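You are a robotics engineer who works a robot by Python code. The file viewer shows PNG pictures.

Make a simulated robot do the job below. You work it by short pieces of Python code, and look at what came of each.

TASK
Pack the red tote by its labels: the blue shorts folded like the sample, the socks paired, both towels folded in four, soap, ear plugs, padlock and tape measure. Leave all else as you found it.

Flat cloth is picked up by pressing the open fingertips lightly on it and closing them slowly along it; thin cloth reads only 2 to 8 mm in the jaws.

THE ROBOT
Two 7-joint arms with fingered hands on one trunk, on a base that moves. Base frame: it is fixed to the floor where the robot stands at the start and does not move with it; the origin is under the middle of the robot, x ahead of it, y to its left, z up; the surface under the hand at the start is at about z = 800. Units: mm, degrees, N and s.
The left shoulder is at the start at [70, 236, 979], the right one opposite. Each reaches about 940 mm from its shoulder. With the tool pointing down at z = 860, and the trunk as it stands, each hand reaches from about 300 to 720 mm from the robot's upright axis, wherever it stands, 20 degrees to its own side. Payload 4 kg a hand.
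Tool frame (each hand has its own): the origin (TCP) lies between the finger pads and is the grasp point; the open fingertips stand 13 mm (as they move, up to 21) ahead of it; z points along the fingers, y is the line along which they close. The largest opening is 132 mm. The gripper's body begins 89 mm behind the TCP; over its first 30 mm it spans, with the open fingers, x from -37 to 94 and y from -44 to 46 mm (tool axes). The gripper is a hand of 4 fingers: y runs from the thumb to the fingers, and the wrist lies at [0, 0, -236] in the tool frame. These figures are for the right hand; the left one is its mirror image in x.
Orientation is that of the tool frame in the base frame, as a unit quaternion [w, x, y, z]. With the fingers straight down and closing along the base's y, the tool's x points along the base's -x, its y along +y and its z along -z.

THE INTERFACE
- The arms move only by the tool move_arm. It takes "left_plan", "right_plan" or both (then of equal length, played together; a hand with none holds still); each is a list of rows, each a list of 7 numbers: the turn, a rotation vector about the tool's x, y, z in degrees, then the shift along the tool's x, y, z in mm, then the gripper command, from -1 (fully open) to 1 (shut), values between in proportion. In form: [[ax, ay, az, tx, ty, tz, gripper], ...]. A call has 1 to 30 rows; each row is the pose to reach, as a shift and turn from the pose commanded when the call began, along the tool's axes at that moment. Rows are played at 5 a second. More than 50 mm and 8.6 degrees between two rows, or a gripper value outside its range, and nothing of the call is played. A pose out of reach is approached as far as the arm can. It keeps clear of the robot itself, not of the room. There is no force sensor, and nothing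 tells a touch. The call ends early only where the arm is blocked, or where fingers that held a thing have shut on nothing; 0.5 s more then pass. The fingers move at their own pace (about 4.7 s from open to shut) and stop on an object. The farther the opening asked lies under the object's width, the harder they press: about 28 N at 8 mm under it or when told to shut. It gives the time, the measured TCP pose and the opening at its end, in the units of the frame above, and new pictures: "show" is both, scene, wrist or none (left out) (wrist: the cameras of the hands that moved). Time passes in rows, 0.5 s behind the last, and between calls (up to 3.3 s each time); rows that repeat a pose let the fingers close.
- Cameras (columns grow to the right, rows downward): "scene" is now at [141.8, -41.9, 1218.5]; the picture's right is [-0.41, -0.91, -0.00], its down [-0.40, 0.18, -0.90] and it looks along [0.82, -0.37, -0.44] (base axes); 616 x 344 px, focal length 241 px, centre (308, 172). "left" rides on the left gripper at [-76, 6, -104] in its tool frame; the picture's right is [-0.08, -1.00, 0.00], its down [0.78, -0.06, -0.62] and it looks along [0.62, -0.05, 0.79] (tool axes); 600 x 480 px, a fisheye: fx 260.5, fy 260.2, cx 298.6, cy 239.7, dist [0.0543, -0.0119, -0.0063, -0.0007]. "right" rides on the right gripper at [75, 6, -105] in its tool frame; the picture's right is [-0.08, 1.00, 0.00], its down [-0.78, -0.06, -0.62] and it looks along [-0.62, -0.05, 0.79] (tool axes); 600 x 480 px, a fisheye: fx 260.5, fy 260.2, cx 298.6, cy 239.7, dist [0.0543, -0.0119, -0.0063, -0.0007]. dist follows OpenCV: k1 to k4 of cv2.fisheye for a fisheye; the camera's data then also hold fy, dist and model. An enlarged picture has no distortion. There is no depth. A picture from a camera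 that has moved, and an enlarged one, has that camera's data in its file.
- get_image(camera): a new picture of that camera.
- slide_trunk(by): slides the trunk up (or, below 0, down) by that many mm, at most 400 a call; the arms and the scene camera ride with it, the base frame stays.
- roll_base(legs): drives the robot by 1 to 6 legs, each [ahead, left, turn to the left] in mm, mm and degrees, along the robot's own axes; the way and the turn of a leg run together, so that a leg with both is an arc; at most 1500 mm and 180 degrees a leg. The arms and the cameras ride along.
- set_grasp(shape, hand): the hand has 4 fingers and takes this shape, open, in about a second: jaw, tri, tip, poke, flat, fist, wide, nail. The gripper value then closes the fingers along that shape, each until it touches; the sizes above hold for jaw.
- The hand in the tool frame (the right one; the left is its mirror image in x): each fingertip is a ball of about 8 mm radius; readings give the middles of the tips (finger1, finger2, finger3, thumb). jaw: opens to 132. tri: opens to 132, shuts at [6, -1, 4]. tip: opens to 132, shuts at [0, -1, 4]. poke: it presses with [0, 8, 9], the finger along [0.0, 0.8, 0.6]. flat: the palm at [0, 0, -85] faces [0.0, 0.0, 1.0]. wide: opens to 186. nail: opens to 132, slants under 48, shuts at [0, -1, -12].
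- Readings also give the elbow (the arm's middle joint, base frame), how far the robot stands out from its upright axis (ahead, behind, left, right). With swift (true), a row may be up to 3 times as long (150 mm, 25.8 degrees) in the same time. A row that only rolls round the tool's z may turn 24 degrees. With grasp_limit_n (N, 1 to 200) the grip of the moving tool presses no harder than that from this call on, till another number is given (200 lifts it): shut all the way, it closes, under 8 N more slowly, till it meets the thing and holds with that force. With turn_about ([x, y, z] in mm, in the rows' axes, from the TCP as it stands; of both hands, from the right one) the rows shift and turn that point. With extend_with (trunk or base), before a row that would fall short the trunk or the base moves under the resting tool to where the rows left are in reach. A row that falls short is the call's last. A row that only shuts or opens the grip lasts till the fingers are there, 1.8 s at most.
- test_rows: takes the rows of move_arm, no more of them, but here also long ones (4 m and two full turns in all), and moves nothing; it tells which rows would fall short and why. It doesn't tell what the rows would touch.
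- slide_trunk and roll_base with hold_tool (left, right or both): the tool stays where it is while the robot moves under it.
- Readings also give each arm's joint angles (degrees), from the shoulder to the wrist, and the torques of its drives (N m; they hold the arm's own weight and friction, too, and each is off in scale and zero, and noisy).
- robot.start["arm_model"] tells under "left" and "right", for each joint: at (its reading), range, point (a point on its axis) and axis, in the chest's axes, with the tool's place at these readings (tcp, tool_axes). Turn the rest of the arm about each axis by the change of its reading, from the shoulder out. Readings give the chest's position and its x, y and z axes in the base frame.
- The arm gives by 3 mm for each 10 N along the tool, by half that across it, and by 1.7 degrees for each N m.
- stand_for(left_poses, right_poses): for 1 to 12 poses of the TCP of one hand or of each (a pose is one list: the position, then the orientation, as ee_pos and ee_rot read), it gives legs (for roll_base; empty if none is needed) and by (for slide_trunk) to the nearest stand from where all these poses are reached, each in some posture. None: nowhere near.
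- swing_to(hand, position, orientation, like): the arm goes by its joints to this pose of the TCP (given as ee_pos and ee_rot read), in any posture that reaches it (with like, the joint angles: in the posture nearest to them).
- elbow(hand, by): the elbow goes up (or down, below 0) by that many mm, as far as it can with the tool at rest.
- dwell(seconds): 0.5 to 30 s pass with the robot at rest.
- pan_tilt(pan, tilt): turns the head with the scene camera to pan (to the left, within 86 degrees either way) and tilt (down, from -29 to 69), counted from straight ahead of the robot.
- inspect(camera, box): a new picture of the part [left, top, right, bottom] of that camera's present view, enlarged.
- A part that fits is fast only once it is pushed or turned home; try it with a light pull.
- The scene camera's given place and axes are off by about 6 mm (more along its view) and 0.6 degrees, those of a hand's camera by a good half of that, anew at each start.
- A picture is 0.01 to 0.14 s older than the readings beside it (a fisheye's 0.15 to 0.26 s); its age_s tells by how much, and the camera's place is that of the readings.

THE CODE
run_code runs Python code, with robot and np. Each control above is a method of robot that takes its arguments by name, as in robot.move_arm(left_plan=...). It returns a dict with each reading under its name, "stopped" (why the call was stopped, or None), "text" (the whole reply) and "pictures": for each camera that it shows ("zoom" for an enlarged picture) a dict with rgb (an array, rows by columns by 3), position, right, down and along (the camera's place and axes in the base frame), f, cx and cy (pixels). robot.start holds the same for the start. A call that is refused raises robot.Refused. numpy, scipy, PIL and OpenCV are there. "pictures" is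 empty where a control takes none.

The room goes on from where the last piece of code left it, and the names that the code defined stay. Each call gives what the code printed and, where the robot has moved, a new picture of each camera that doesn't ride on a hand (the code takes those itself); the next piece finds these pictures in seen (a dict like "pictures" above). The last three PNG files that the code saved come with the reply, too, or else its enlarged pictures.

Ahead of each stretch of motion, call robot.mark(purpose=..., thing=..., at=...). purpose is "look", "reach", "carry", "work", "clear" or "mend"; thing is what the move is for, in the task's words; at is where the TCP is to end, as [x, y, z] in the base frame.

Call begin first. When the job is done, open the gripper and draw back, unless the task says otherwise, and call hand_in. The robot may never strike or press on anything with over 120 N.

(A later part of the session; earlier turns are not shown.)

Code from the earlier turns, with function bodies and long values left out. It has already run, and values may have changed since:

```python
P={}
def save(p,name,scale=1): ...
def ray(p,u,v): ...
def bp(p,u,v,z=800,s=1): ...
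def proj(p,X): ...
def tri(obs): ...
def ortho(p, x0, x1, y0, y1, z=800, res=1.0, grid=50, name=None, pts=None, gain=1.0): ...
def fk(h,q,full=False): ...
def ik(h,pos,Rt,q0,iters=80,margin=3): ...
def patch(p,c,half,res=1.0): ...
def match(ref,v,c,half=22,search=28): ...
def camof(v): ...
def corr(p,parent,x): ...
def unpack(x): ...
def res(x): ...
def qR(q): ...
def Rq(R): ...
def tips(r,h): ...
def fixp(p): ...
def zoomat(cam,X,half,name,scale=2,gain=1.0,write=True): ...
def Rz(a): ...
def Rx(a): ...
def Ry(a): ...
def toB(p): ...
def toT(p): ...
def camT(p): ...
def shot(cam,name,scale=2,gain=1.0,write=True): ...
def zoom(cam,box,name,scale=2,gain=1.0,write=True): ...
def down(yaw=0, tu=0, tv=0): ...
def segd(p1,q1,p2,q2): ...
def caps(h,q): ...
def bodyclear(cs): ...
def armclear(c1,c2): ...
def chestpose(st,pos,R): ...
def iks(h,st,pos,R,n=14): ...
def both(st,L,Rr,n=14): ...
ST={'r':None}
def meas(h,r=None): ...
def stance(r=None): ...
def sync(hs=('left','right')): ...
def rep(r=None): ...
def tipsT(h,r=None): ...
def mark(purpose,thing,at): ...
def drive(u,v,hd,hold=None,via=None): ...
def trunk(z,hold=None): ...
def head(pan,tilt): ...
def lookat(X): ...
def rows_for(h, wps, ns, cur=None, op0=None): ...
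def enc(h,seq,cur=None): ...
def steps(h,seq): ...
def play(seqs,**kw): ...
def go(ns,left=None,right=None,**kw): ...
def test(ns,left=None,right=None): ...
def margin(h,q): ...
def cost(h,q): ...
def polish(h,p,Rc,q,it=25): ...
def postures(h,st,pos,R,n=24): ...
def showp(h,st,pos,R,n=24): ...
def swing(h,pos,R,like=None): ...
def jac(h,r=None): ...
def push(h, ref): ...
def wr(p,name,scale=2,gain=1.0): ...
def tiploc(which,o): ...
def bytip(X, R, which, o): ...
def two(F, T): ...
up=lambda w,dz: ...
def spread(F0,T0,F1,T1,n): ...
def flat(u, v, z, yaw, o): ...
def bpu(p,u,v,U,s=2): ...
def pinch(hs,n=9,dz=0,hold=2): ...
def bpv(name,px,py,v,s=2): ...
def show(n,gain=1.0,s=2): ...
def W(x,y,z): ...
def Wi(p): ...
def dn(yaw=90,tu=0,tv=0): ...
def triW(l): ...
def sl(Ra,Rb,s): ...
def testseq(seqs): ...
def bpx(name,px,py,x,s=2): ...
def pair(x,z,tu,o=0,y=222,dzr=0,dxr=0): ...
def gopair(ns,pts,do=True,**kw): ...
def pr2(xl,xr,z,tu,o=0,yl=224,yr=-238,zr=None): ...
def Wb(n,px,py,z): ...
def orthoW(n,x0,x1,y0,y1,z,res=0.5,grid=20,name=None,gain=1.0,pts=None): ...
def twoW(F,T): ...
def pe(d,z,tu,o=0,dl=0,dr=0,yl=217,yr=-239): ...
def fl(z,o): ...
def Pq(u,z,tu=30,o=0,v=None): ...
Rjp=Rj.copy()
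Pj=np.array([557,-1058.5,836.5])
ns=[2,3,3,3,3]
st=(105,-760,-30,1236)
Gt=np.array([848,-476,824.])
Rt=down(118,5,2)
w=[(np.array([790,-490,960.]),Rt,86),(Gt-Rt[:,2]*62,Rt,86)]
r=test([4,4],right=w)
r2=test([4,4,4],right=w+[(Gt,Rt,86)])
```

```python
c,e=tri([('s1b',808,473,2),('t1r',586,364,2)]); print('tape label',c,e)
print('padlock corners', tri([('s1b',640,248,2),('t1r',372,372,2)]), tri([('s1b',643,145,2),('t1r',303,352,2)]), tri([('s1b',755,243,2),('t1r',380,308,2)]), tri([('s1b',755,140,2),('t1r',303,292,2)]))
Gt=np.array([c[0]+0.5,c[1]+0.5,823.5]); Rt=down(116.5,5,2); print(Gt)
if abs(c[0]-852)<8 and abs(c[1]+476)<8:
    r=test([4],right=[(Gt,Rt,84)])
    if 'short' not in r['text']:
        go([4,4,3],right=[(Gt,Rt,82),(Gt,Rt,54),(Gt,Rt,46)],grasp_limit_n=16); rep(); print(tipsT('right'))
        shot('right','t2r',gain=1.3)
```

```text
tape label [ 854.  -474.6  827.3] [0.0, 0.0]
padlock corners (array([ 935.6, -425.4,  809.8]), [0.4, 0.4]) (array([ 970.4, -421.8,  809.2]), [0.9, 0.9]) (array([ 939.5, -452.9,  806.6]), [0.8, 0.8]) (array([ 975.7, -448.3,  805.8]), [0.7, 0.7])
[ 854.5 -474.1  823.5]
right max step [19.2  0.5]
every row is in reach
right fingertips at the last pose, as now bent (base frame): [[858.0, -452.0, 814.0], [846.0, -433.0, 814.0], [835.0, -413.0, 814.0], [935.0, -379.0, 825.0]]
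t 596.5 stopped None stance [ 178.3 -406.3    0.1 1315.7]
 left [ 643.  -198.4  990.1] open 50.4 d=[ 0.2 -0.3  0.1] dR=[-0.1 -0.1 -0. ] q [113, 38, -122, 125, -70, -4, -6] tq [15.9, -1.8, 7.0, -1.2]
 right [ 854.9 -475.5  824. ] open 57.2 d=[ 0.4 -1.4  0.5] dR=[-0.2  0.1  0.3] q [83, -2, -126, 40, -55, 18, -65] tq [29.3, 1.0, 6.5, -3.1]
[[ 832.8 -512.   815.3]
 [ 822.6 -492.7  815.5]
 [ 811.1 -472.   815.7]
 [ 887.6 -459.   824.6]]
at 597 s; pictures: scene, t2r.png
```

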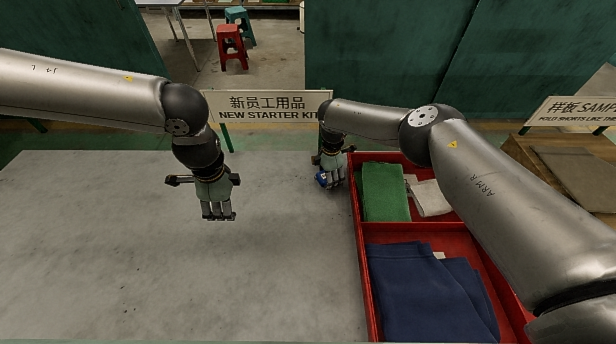

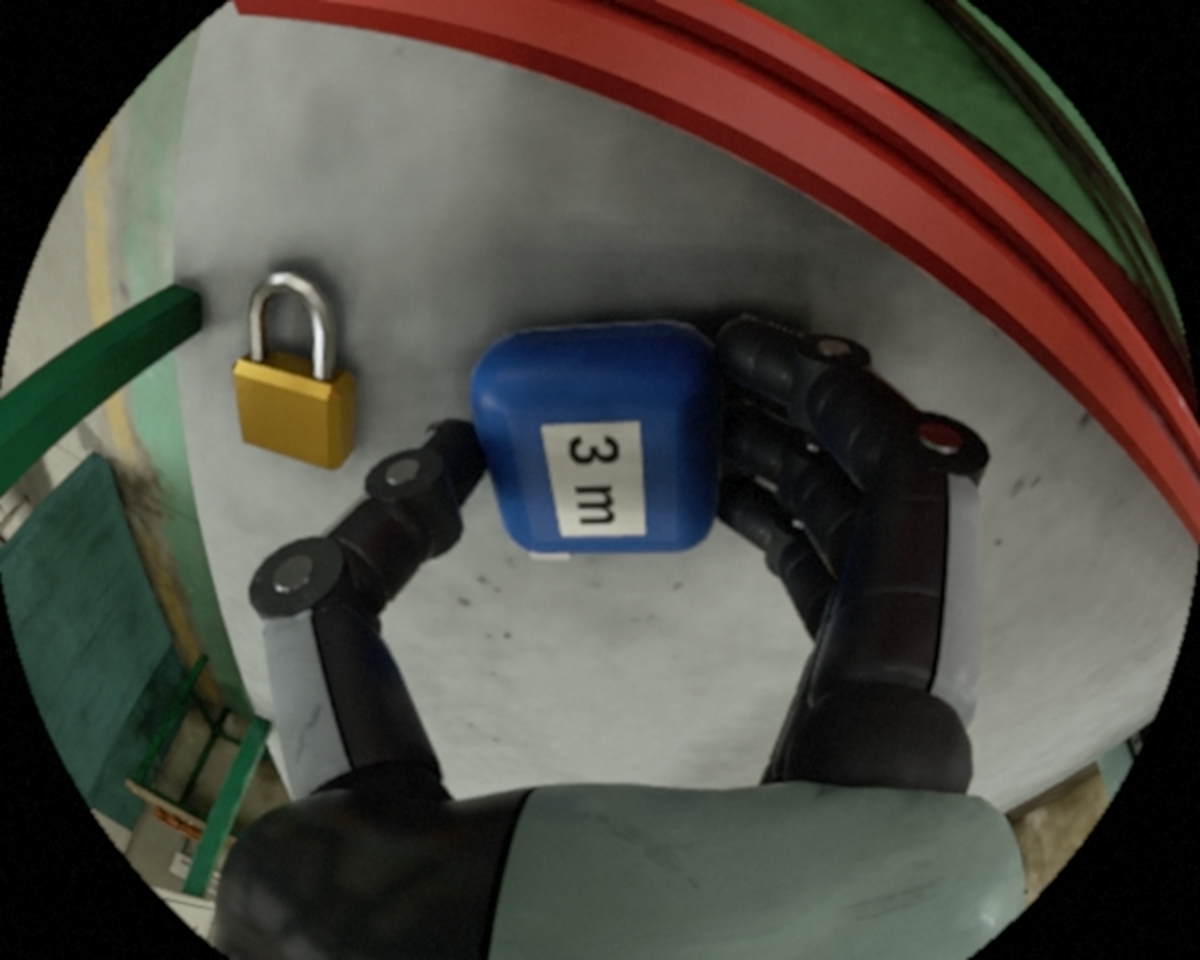

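```python
mark('carry','tape measure',np.array([410,-1052,828.]))
go([3],right=[(Gt+[-2,0,22],Rt,46)],grasp_limit_n=16); rep()
shot('right','t3r',gain=1.3)
o=ST['r']
a=P['t2r']['rgb'].astype(float)[160:280,236:360]; b=P['t3r']['rgb'].astype(float)[160:280,236:360]
print('diff',np.abs(a-b).mean())
print('padlock by two right views', tri([('t1r',372,372,2),('t2r',328,466,2)]), tri([('s4r',352,143,2),('t2r',328,466,2)]))
```

```text
t 597.6 stopped None stance [ 178.3 -406.3    0.1 1315.6]
 left [ 643.2 -198.5  990. ] open 50.4 d=[ 0.4 -0.4  0. ] dR=[-0.1 -0.1 -0. ] q [113, 38, -122, 125, -70, -4, -6] tq [16.1, -1.7, 7.2, -1.3]
 right [ 852.3 -475.3  846. ] open 57.2 d=[-0.2 -1.2  0.5] dR=[-0.1 -0.   0.5] q [86, 0, -124, 46, -56, 17, -63] tq [31.6, 1.2, 7.5, -2.7]
diff 6.429323476702509
padlock by two right views (array([ 935.9, -424.4,  809.1]), [0.3, 0.3]) (array([ 931.6, -428.7,  811.6]), [2.5, 2.5])
at 598 s; pictures: scene, t3r.png
```

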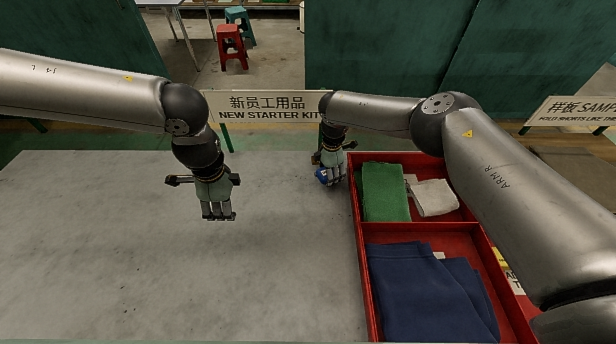

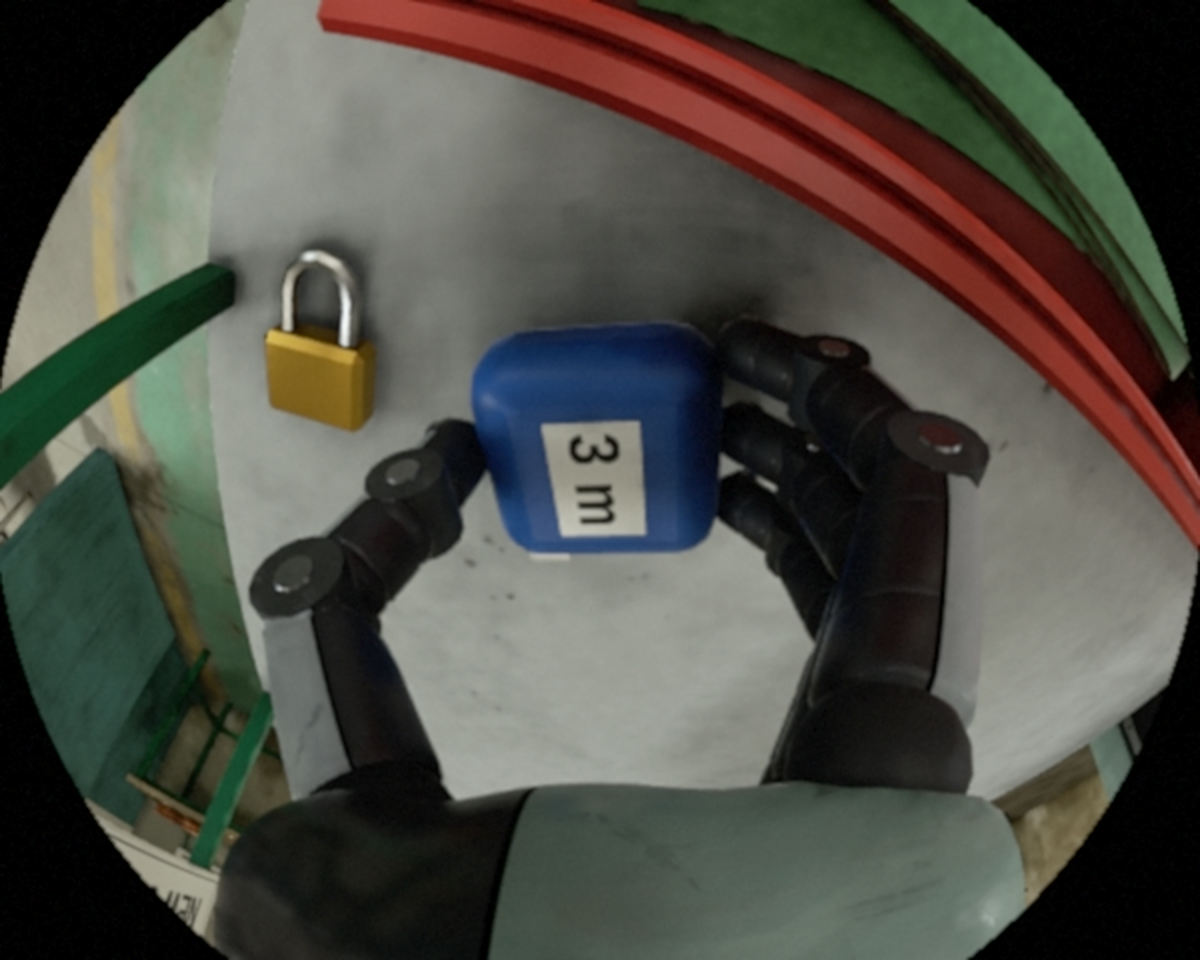

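```python
Rtc=Rz(3.5)@Rt
w=[(Gt+[-12,4,105],Rt,46),(np.array([740,-545,975.]),Rtc,46),(np.array([620,-625,985.]),Rtc,46)]
go([3,4,4],right=w,grasp_limit_n=16); rep()
mark('reach','padlock',np.array([952,-428,834.]))
drive(175,-600,-15); sync(); rep()
Rp=down(95,22)
L=[(np.array([830,-450,930.]),down(88,18),20),(np.array([936,-430,868.]),Rp,3)]
r=test([5,5],left=L); print(r['text'][:300])
if 'short' not in r['text']:
    go([5,5],left=L); rep(); print(tipsT('left'))
    shot('left','p1l',gain=1.3); zoomat('scene',np.array([940,-440,850.]),140,'p1z',gain=1.3)
    ortho('p1l',880,1020,-510,-370,z=817,res=0.2,grid=20,name='p1lo',gain=1.3)
```

```text
t 601.0 stopped None stance [ 178.3 -406.3    0.1 1315.4]
 left [ 643.4 -199.7  990.6] open 50.4 d=[ 0.6 -1.6  0.6] dR=[0. 0. 0.] q [113, 38, -122, 125, -70, -4, -6] tq [15.9, -1.5, 7.9, -0.8]
 right [ 619.6 -627.2  984.7] open 57.2 d=[-0.4 -2.2 -0.3] dR=[ 0.1  0.  -0.2] q [109, 49, -118, 126, -69, -2, -45] tq [19.3, -1.1, 11.1, -0.9]
t 603.2 stopped None stance [ 174.9 -600.5  -15.4 1315.4]
 left [ 676.5 -521.4  990.5] open 50.4 d=[0. 0. 0.] dR=[0. 0. 0.] q [113, 38, -122, 125, -70, -4, -6] tq [16.8, -1.7, 7.6, -1.0]
 right [ 543.3 -928.2  984.2] open 57.2 d=[0. 0. 0.] dR=[0. 0. 0.] q [109, 49, -118, 126, -69, -2, -45] tq [19.9, -0.7, 10.6, -0.6]
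left max step [41.2  3.5]
every row is in reach
left fingertips at the last pose, as now bent (base frame): [[935.0, -337.0, 850.0], [939.0, -360.0, 851.0], [942.0, -383.0, 851.0], [999.0, -349.0, 877.0]]
every row is in reach
left fingertips at the last pose, as now bent (base frame): [[935.0, -337.0, 850.0], [939.0, -360.0, 851.0], [942.0, -383.0, 851.0], [999.0, -349.0, 877.0]]
t 606.3 stopped None stance [ 174.9 -600.3  -15.4 1314. ]
 left [ 936.2 -429.6  867.2] open 2.0 d=[ 0.2  0.4 -0.8] dR=[-0.3  0.2 -0.1] q [90, 40, -122, 73, -45, -8, -35] tq [20.9, 0.1, 7.5, -1.8]
 right [ 543.8 -926.6  984.8] open 57.2 d=[0.4 1.6 0.6] dR=[-0.2 -0.   0.1] q [109, 49, -117, 126, -69, -2, -45] tq [19.5, -1.4, 10.4, -0.8]
[[ 928.8 -407.5  859.2]
 [ 930.1 -430.2  858.8]
 [ 932.4 -453.3  860.2]
 [ 945.8 -429.1  868. ]]
at 606 s; pictures: scene, p1l.png, p1z.png, p1lo.png
```

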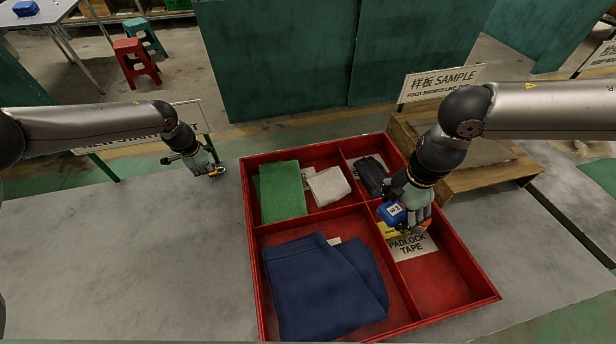

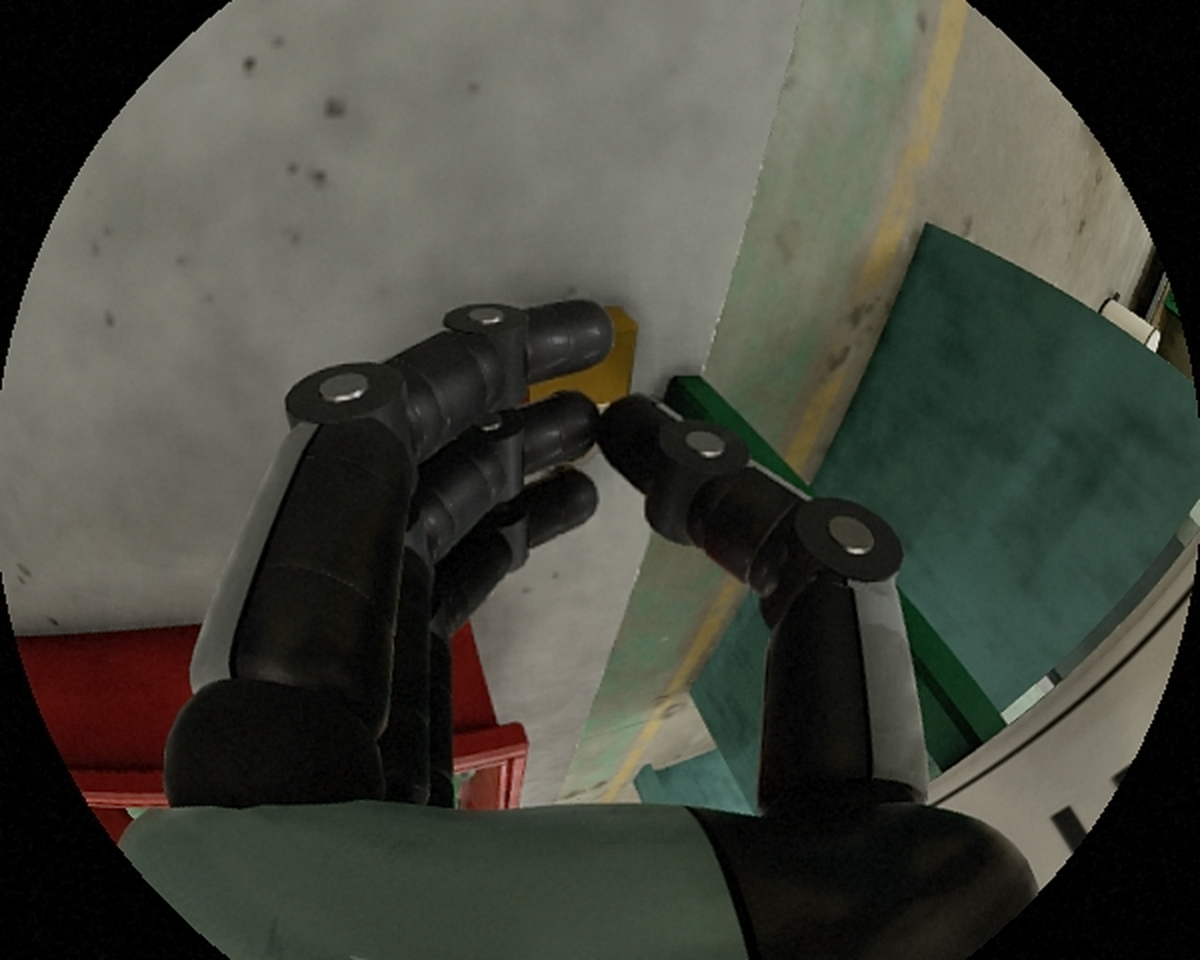

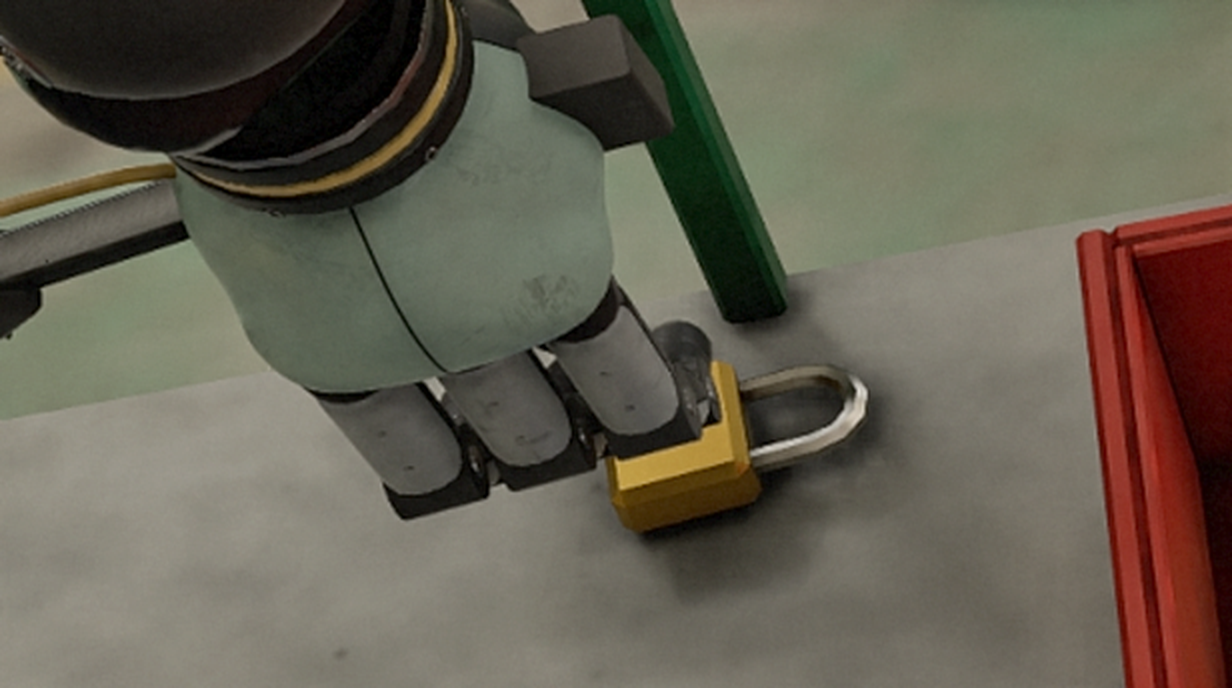

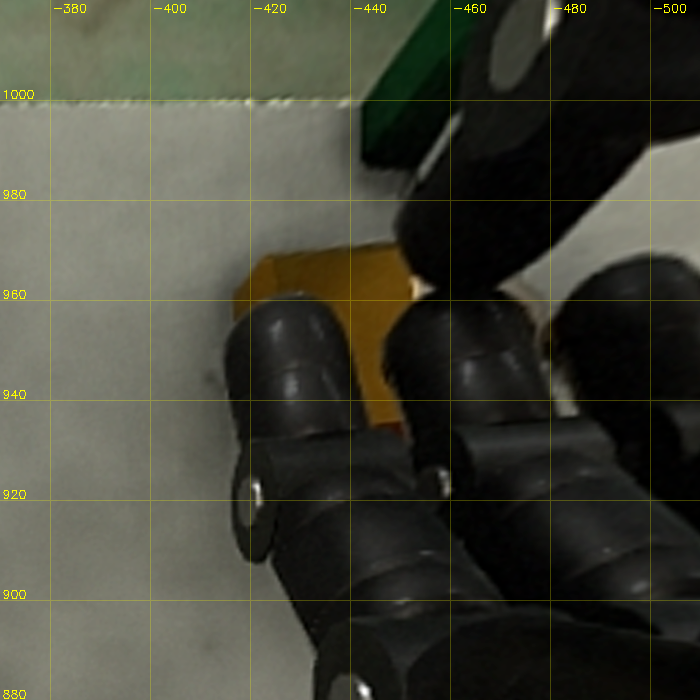

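```python
Rp=Rz(5)@down(90,22)
Tp=np.array([957,-426.5,831.5])
L=[(Tp+[-2,0,12],Rp,3),(Tp,Rp,3)]
r=test([3,3],left=L)
if 'short' not in r['text']:
    go([3,3],left=L); rep(); print(tipsT('left'))
    shot('left','p2l',gain=1.3); zoomat('scene',np.array([940,-440,830.]),120,'p2z',gain=1.3)
```

```text
left max step [13.2  0.9]
every row is in reach
left fingertips at the last pose, as now bent (base frame): [[978.0, -328.0, 823.0], [981.0, -351.0, 823.0], [986.0, -373.0, 824.0], [998.0, -348.0, 832.0]]
t 608.0 stopped None stance [ 174.9 -600.3  -15.4 1313.8]
 left [ 957.7 -426.7  833.5] open 2.8 d=[ 0.7 -0.2  2. ] dR=[-0.2 -0.1 -0.1] q [85, 35, -122, 62, -43, -5, -37] tq [19.4, 0.3, 5.8, -2.1]
 right [ 543.3 -927.   984.8] open 57.2 d=[-0.   1.2  0.6] dR=[-0.2 -0.   0.1] q [109, 49, -117, 126, -69, -2, -45] tq [19.0, -1.0, 10.7, -1.2]
[[ 948.6 -404.7  824.9]
 [ 952.3 -427.1  826.8]
 [ 953.9 -449.8  826.6]
 [ 969.7 -425.8  834.4]]
at 608 s; pictures: scene, p2l.png, p2z.png
```

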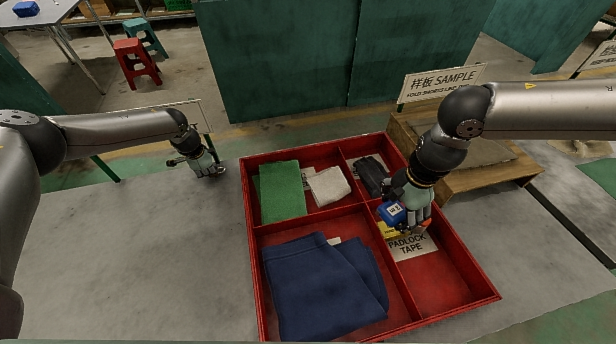

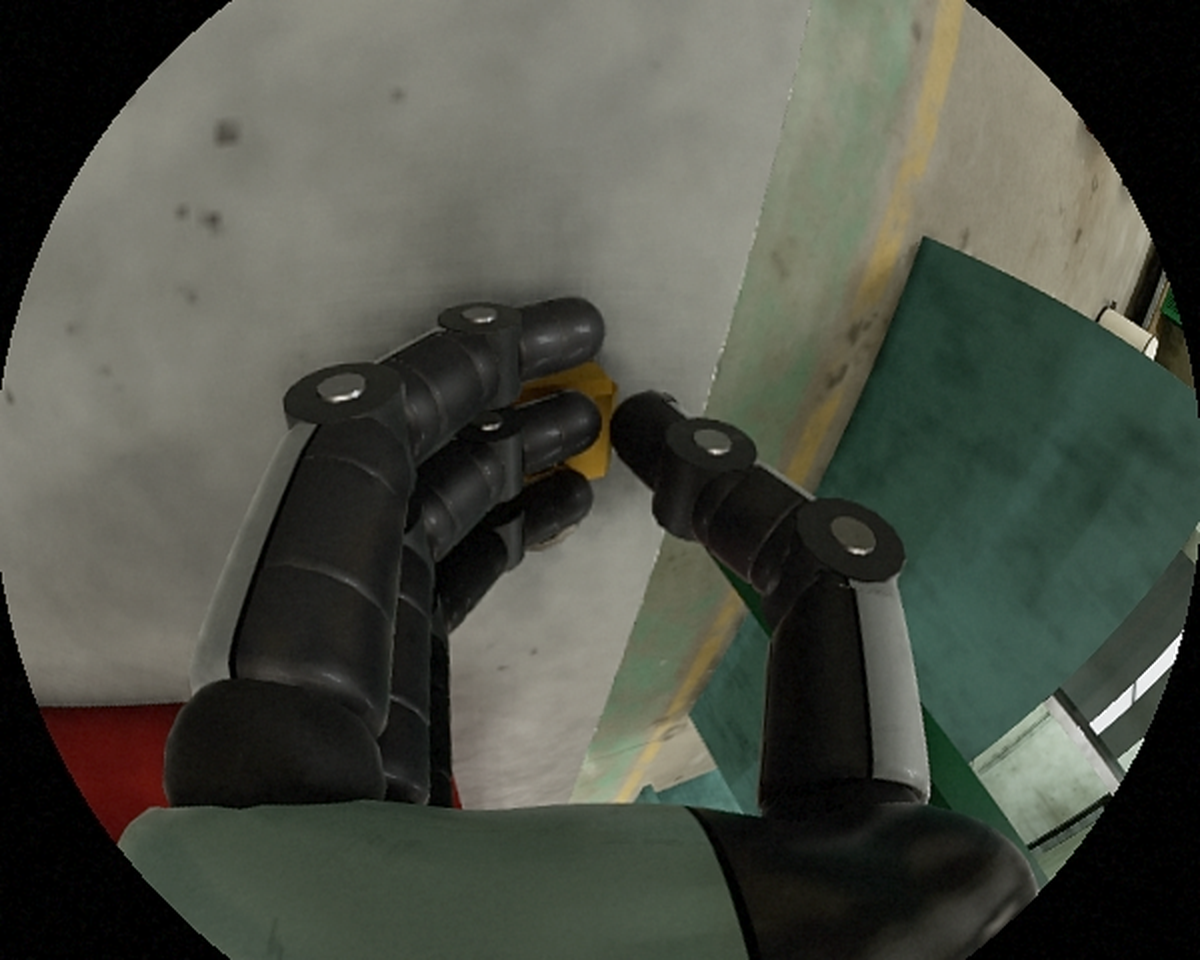

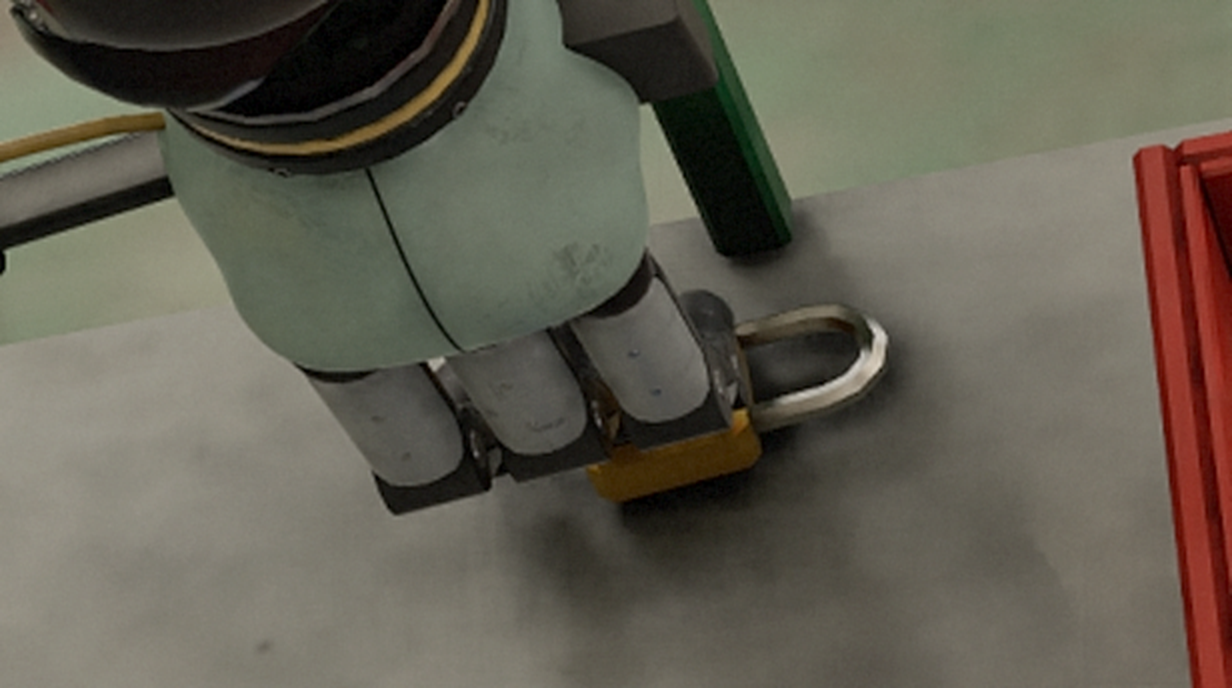

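```python
mark('work','padlock, slide it out from under the sign',Tp+[-62,0,0])
go([10],left=[(Tp+[-62,0,0],Rp,3)]); rep(); print(tipsT('left'))
shot('left','p3l',gain=1.3); zoomat('scene',np.array([910,-440,830.]),120,'p3z',gain=1.3)
```

```text
t 610.4 stopped None stance [ 174.9 -600.3  -15.4 1316. ]
 left [ 894.9 -426.7  830.8] open 2.8 d=[-0.1 -0.2 -0.7] dR=[-0.2 -0.1 -0.2] q [88, 42, -123, 80, -44, -15, -31] tq [20.0, 0.5, 7.6, -1.7]
 right [ 543.7 -926.6  984.9] open 57.2 d=[0.3 1.6 0.7] dR=[-0.2 -0.   0.1] q [109, 49, -118, 126, -69, -2, -45] tq [19.5, -1.4, 10.5, -1.3]
[[ 885.9 -404.7  822.2]
 [ 887.1 -427.6  823.2]
 [ 889.8 -451.   822.6]
 [ 906.9 -425.9  831.7]]
at 610 s; pictures: scene, p3l.png, p3z.png
```

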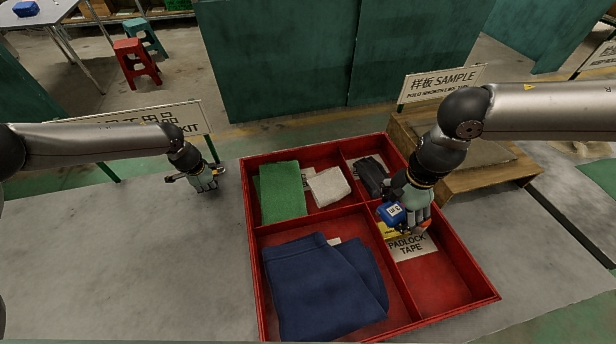

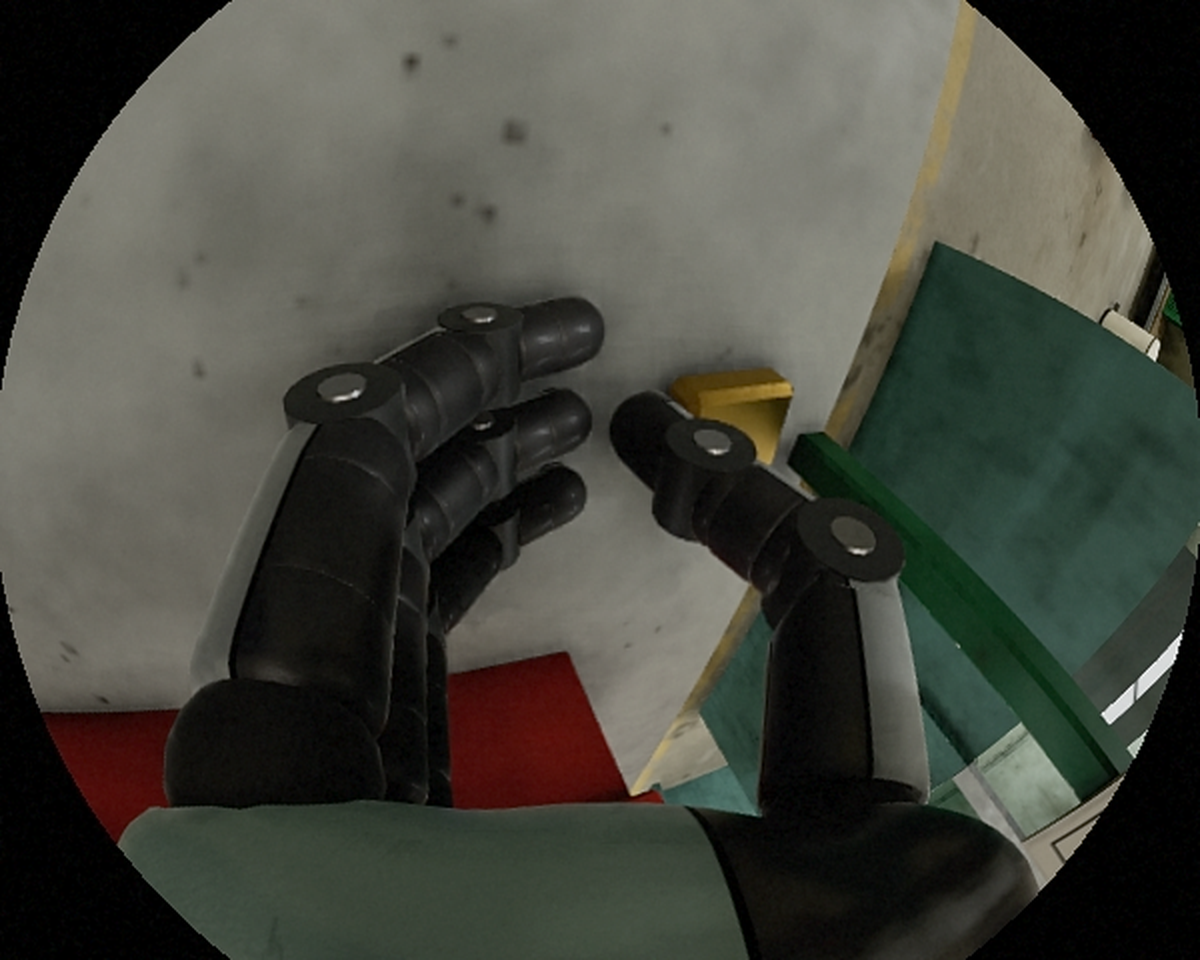

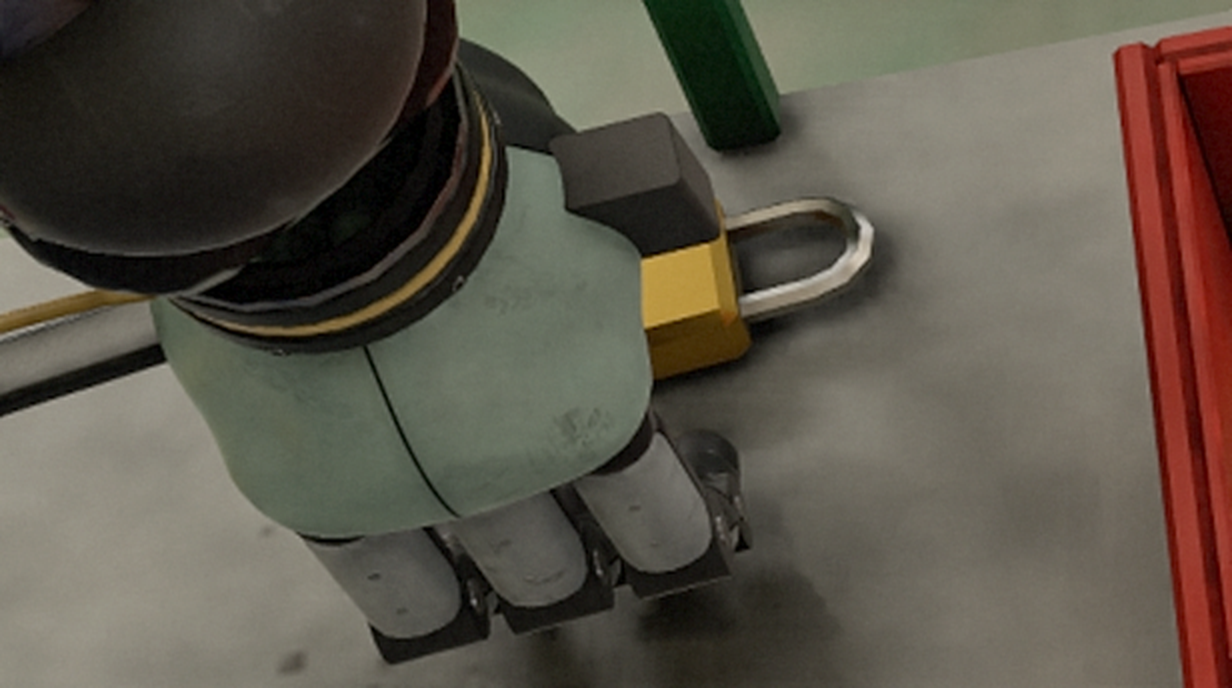

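```python
def ray2(n,px,py):
    a=np.array(bp(n,px,py,900,2)); b=np.array(bp(n,px,py,1000,2)); d=(b-a)/np.linalg.norm(b-a); return a,d
zoomat('left',np.array([990,-440,950.]),70,'p3b',gain=1.5)
zoomat('scene',np.array([960,-400,1000.]),190,'p3c',gain=1.3)
print(P['p3l']['position'],P['p1l']['position'])
show('s2r')
```

```text
[ 847.4 -362.4  920.9] [ 889.4 -361.9  955. ]
at 610 s; pictures: p3b.png, p3c.png, v_s2r.png
```

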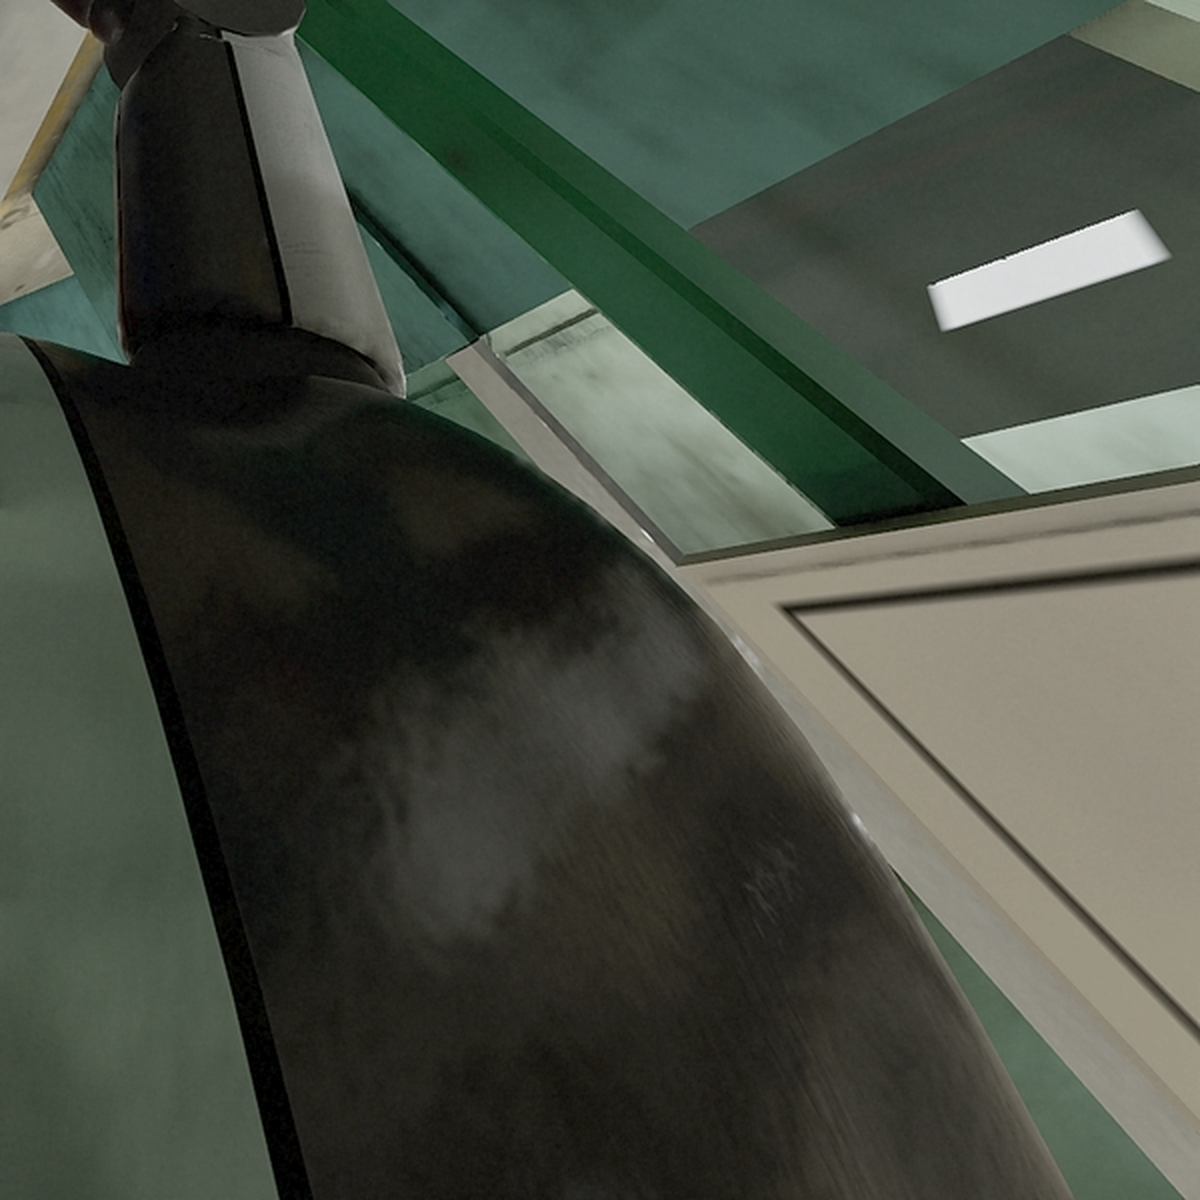

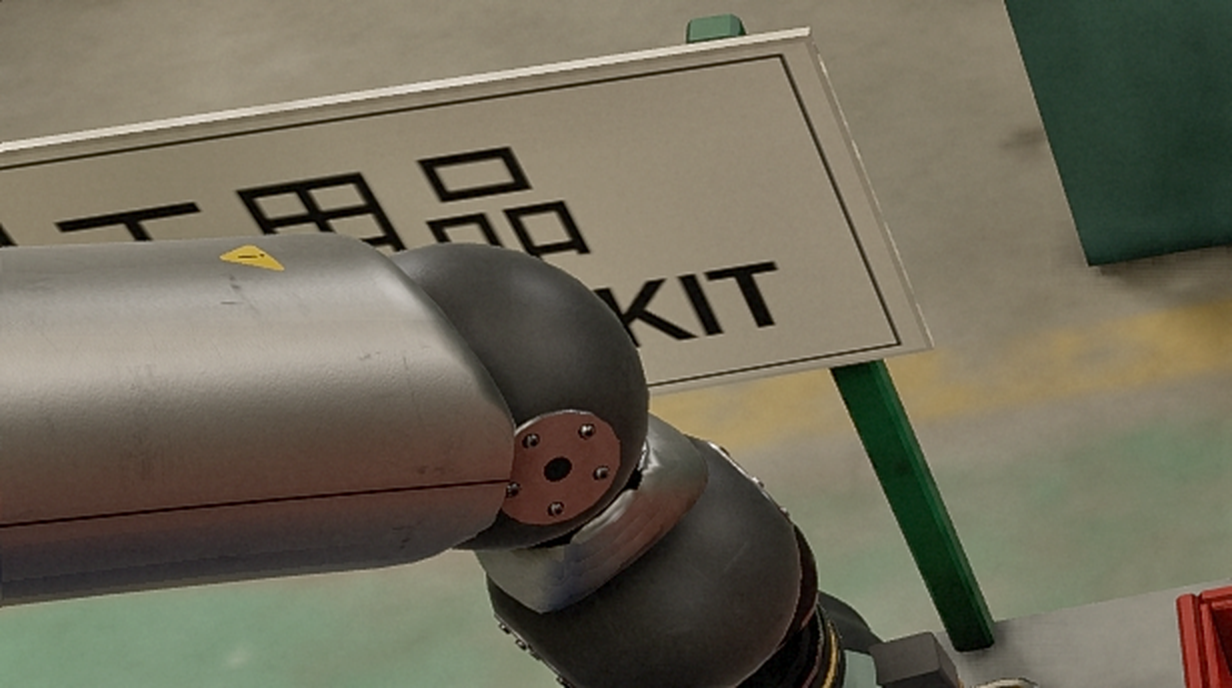

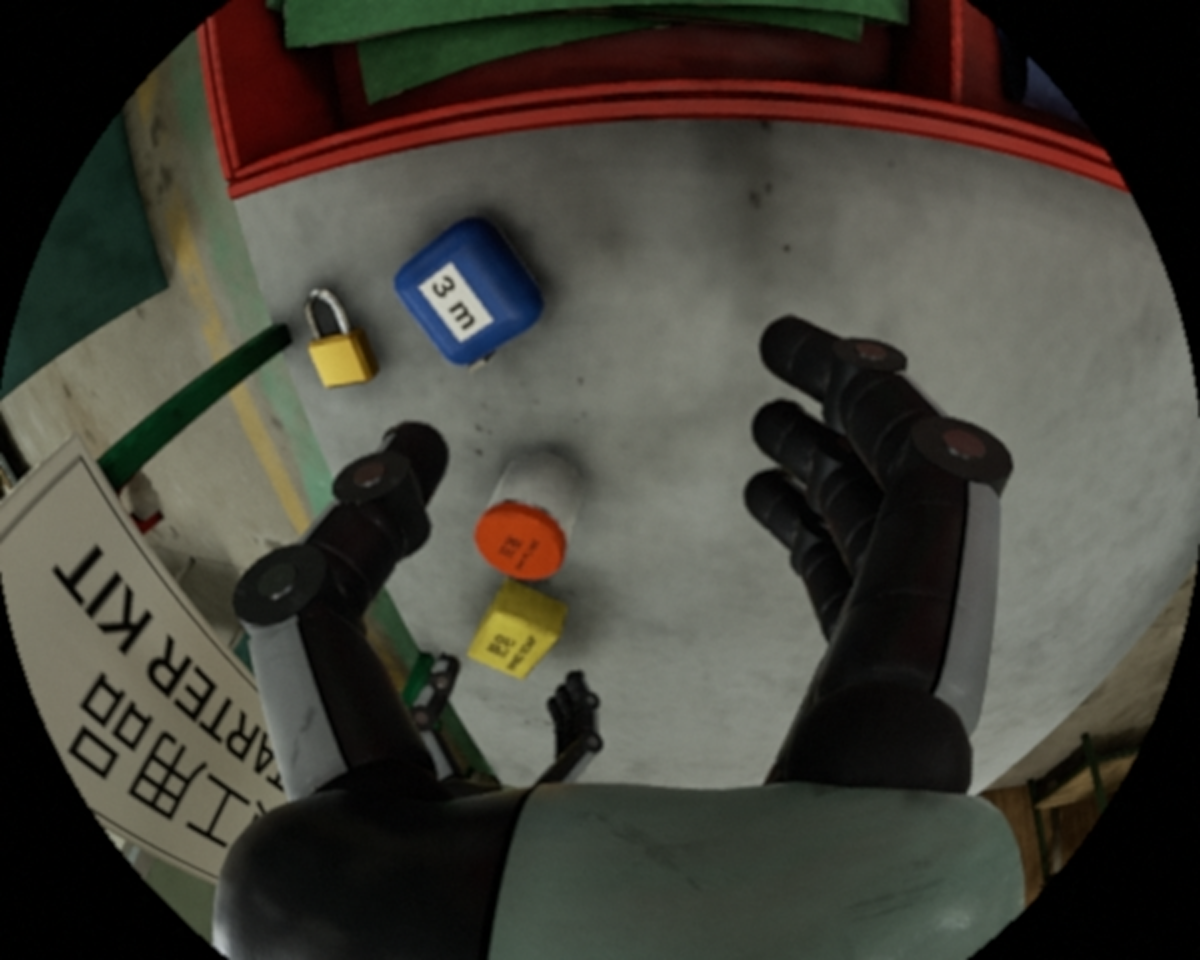

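```python
print('frame corner',tri([('p3b',780,607,2),('p3c',900,345,2)]), tri([('p3b',780,607,2),('s2r',80,455,2)]))
print('post foot',bp('p3l',790,462,802.5,2),bp('p3l',800,434,802.5,2),bp('p3l',825,432,802.5,2))
print('padlock far-left top',bp('p3l',790,392,818.5,2),'near-left top',bp('p3l',697,397,818.5,2),'far-right',bp('p3l',772,462,818.5,2))
Rq=Rz(6)@down(90,7)
Gp=np.array([950.5,-437,820.])
L=[(np.array([905,-429,850.]),Rz(5.5)@down(90,16),28),(Gp+[-7,0,30],Rq,56),(Gp,Rq,56)]
r=test([3,4,3],left=L); print(r['text'][:500])
```

```text
frame corner (array([ 986.2, -475.4,  967.1]), [2.2, 2.2]) (array([ 990.5, -478.5,  967.6]), [2.7, 2.7])
post foot [ 999.2 -465.2  802.5] [ 997.9 -451.4  802.5] [1012.7 -451.4  802.5]
padlock far-left top [ 964.7 -422.8  818.5] near-left top [ 929.6 -423.8  818.5] far-right [ 969.6 -450.3  818.5]
left max step [14.2  3. ]
every row is in reach
left fingertips at the last pose, as now bent (base frame): [[969.0, -340.0, 813.0], [973.0, -363.0, 813.0], [977.0, -385.0, 813.0], [993.0, -359.0, 817.0]]
every row is in reach
left fingertips at the last pose, as now bent (base frame): [[969.0, -340.0, 813.0], [973.0, -363.0, 813.0], [977.0, -385.0, 813.0], [993.0, -359.0, 817.0]]
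at 610 s; pictures: scene
```

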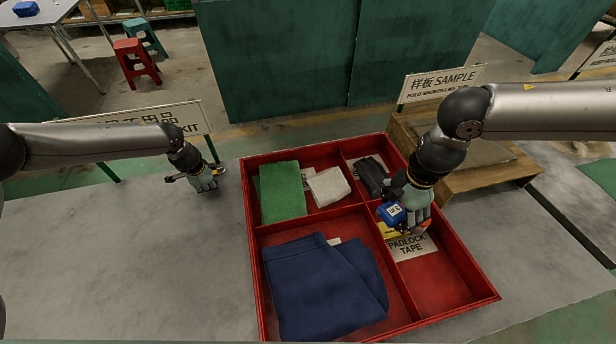

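```python
Rq=Rz(6.5)@down(90,7.5)
Gp=np.array([948,-438,820.3])
mark('mend','padlock, pinch it directly after the slide failed',Gp)
L=[(np.array([903,-429,850.]),Rz(5.5)@down(90,16),28),(Gp+[-6,0,28],Rq,56)]
go([3,5],left=L); rep(); print(tipsT('left'))
shot('left','p4l',gain=1.3); zoomat('scene',np.array([940,-420,930.]),220,'p4z',gain=1.3)
ortho('p4l',880,1020,-510,-370,z=818.5,res=0.2,grid=20,name='p4lo',gain=1.3)
```

```text
t 613.2 stopped None stance [ 174.9 -600.3  -15.4 1316. ]
 left [ 941.6 -438.1  847.4] open 54.4 d=[-0.4 -0.1 -0.9] dR=[-0.2  0.1 -0. ] q [85, 26, -123, 44, -56, 16, -41] tq [24.3, 0.6, 5.3, -3.2]
 right [ 543.7 -926.8  984.7] open 57.2 d=[0.3 1.4 0.5] dR=[-0.2 -0.   0.1] q [109, 49, -118, 126, -69, -2, -45] tq [19.1, -0.4, 10.4, -1.0]
[[ 905.  -418.8  836.7]
 [ 907.3 -441.8  836.9]
 [ 909.9 -464.7  837.6]
 [ 979.1 -433.8  848.7]]
at 613 s; pictures: scene, p4l.png, p4z.png, p4lo.png
```

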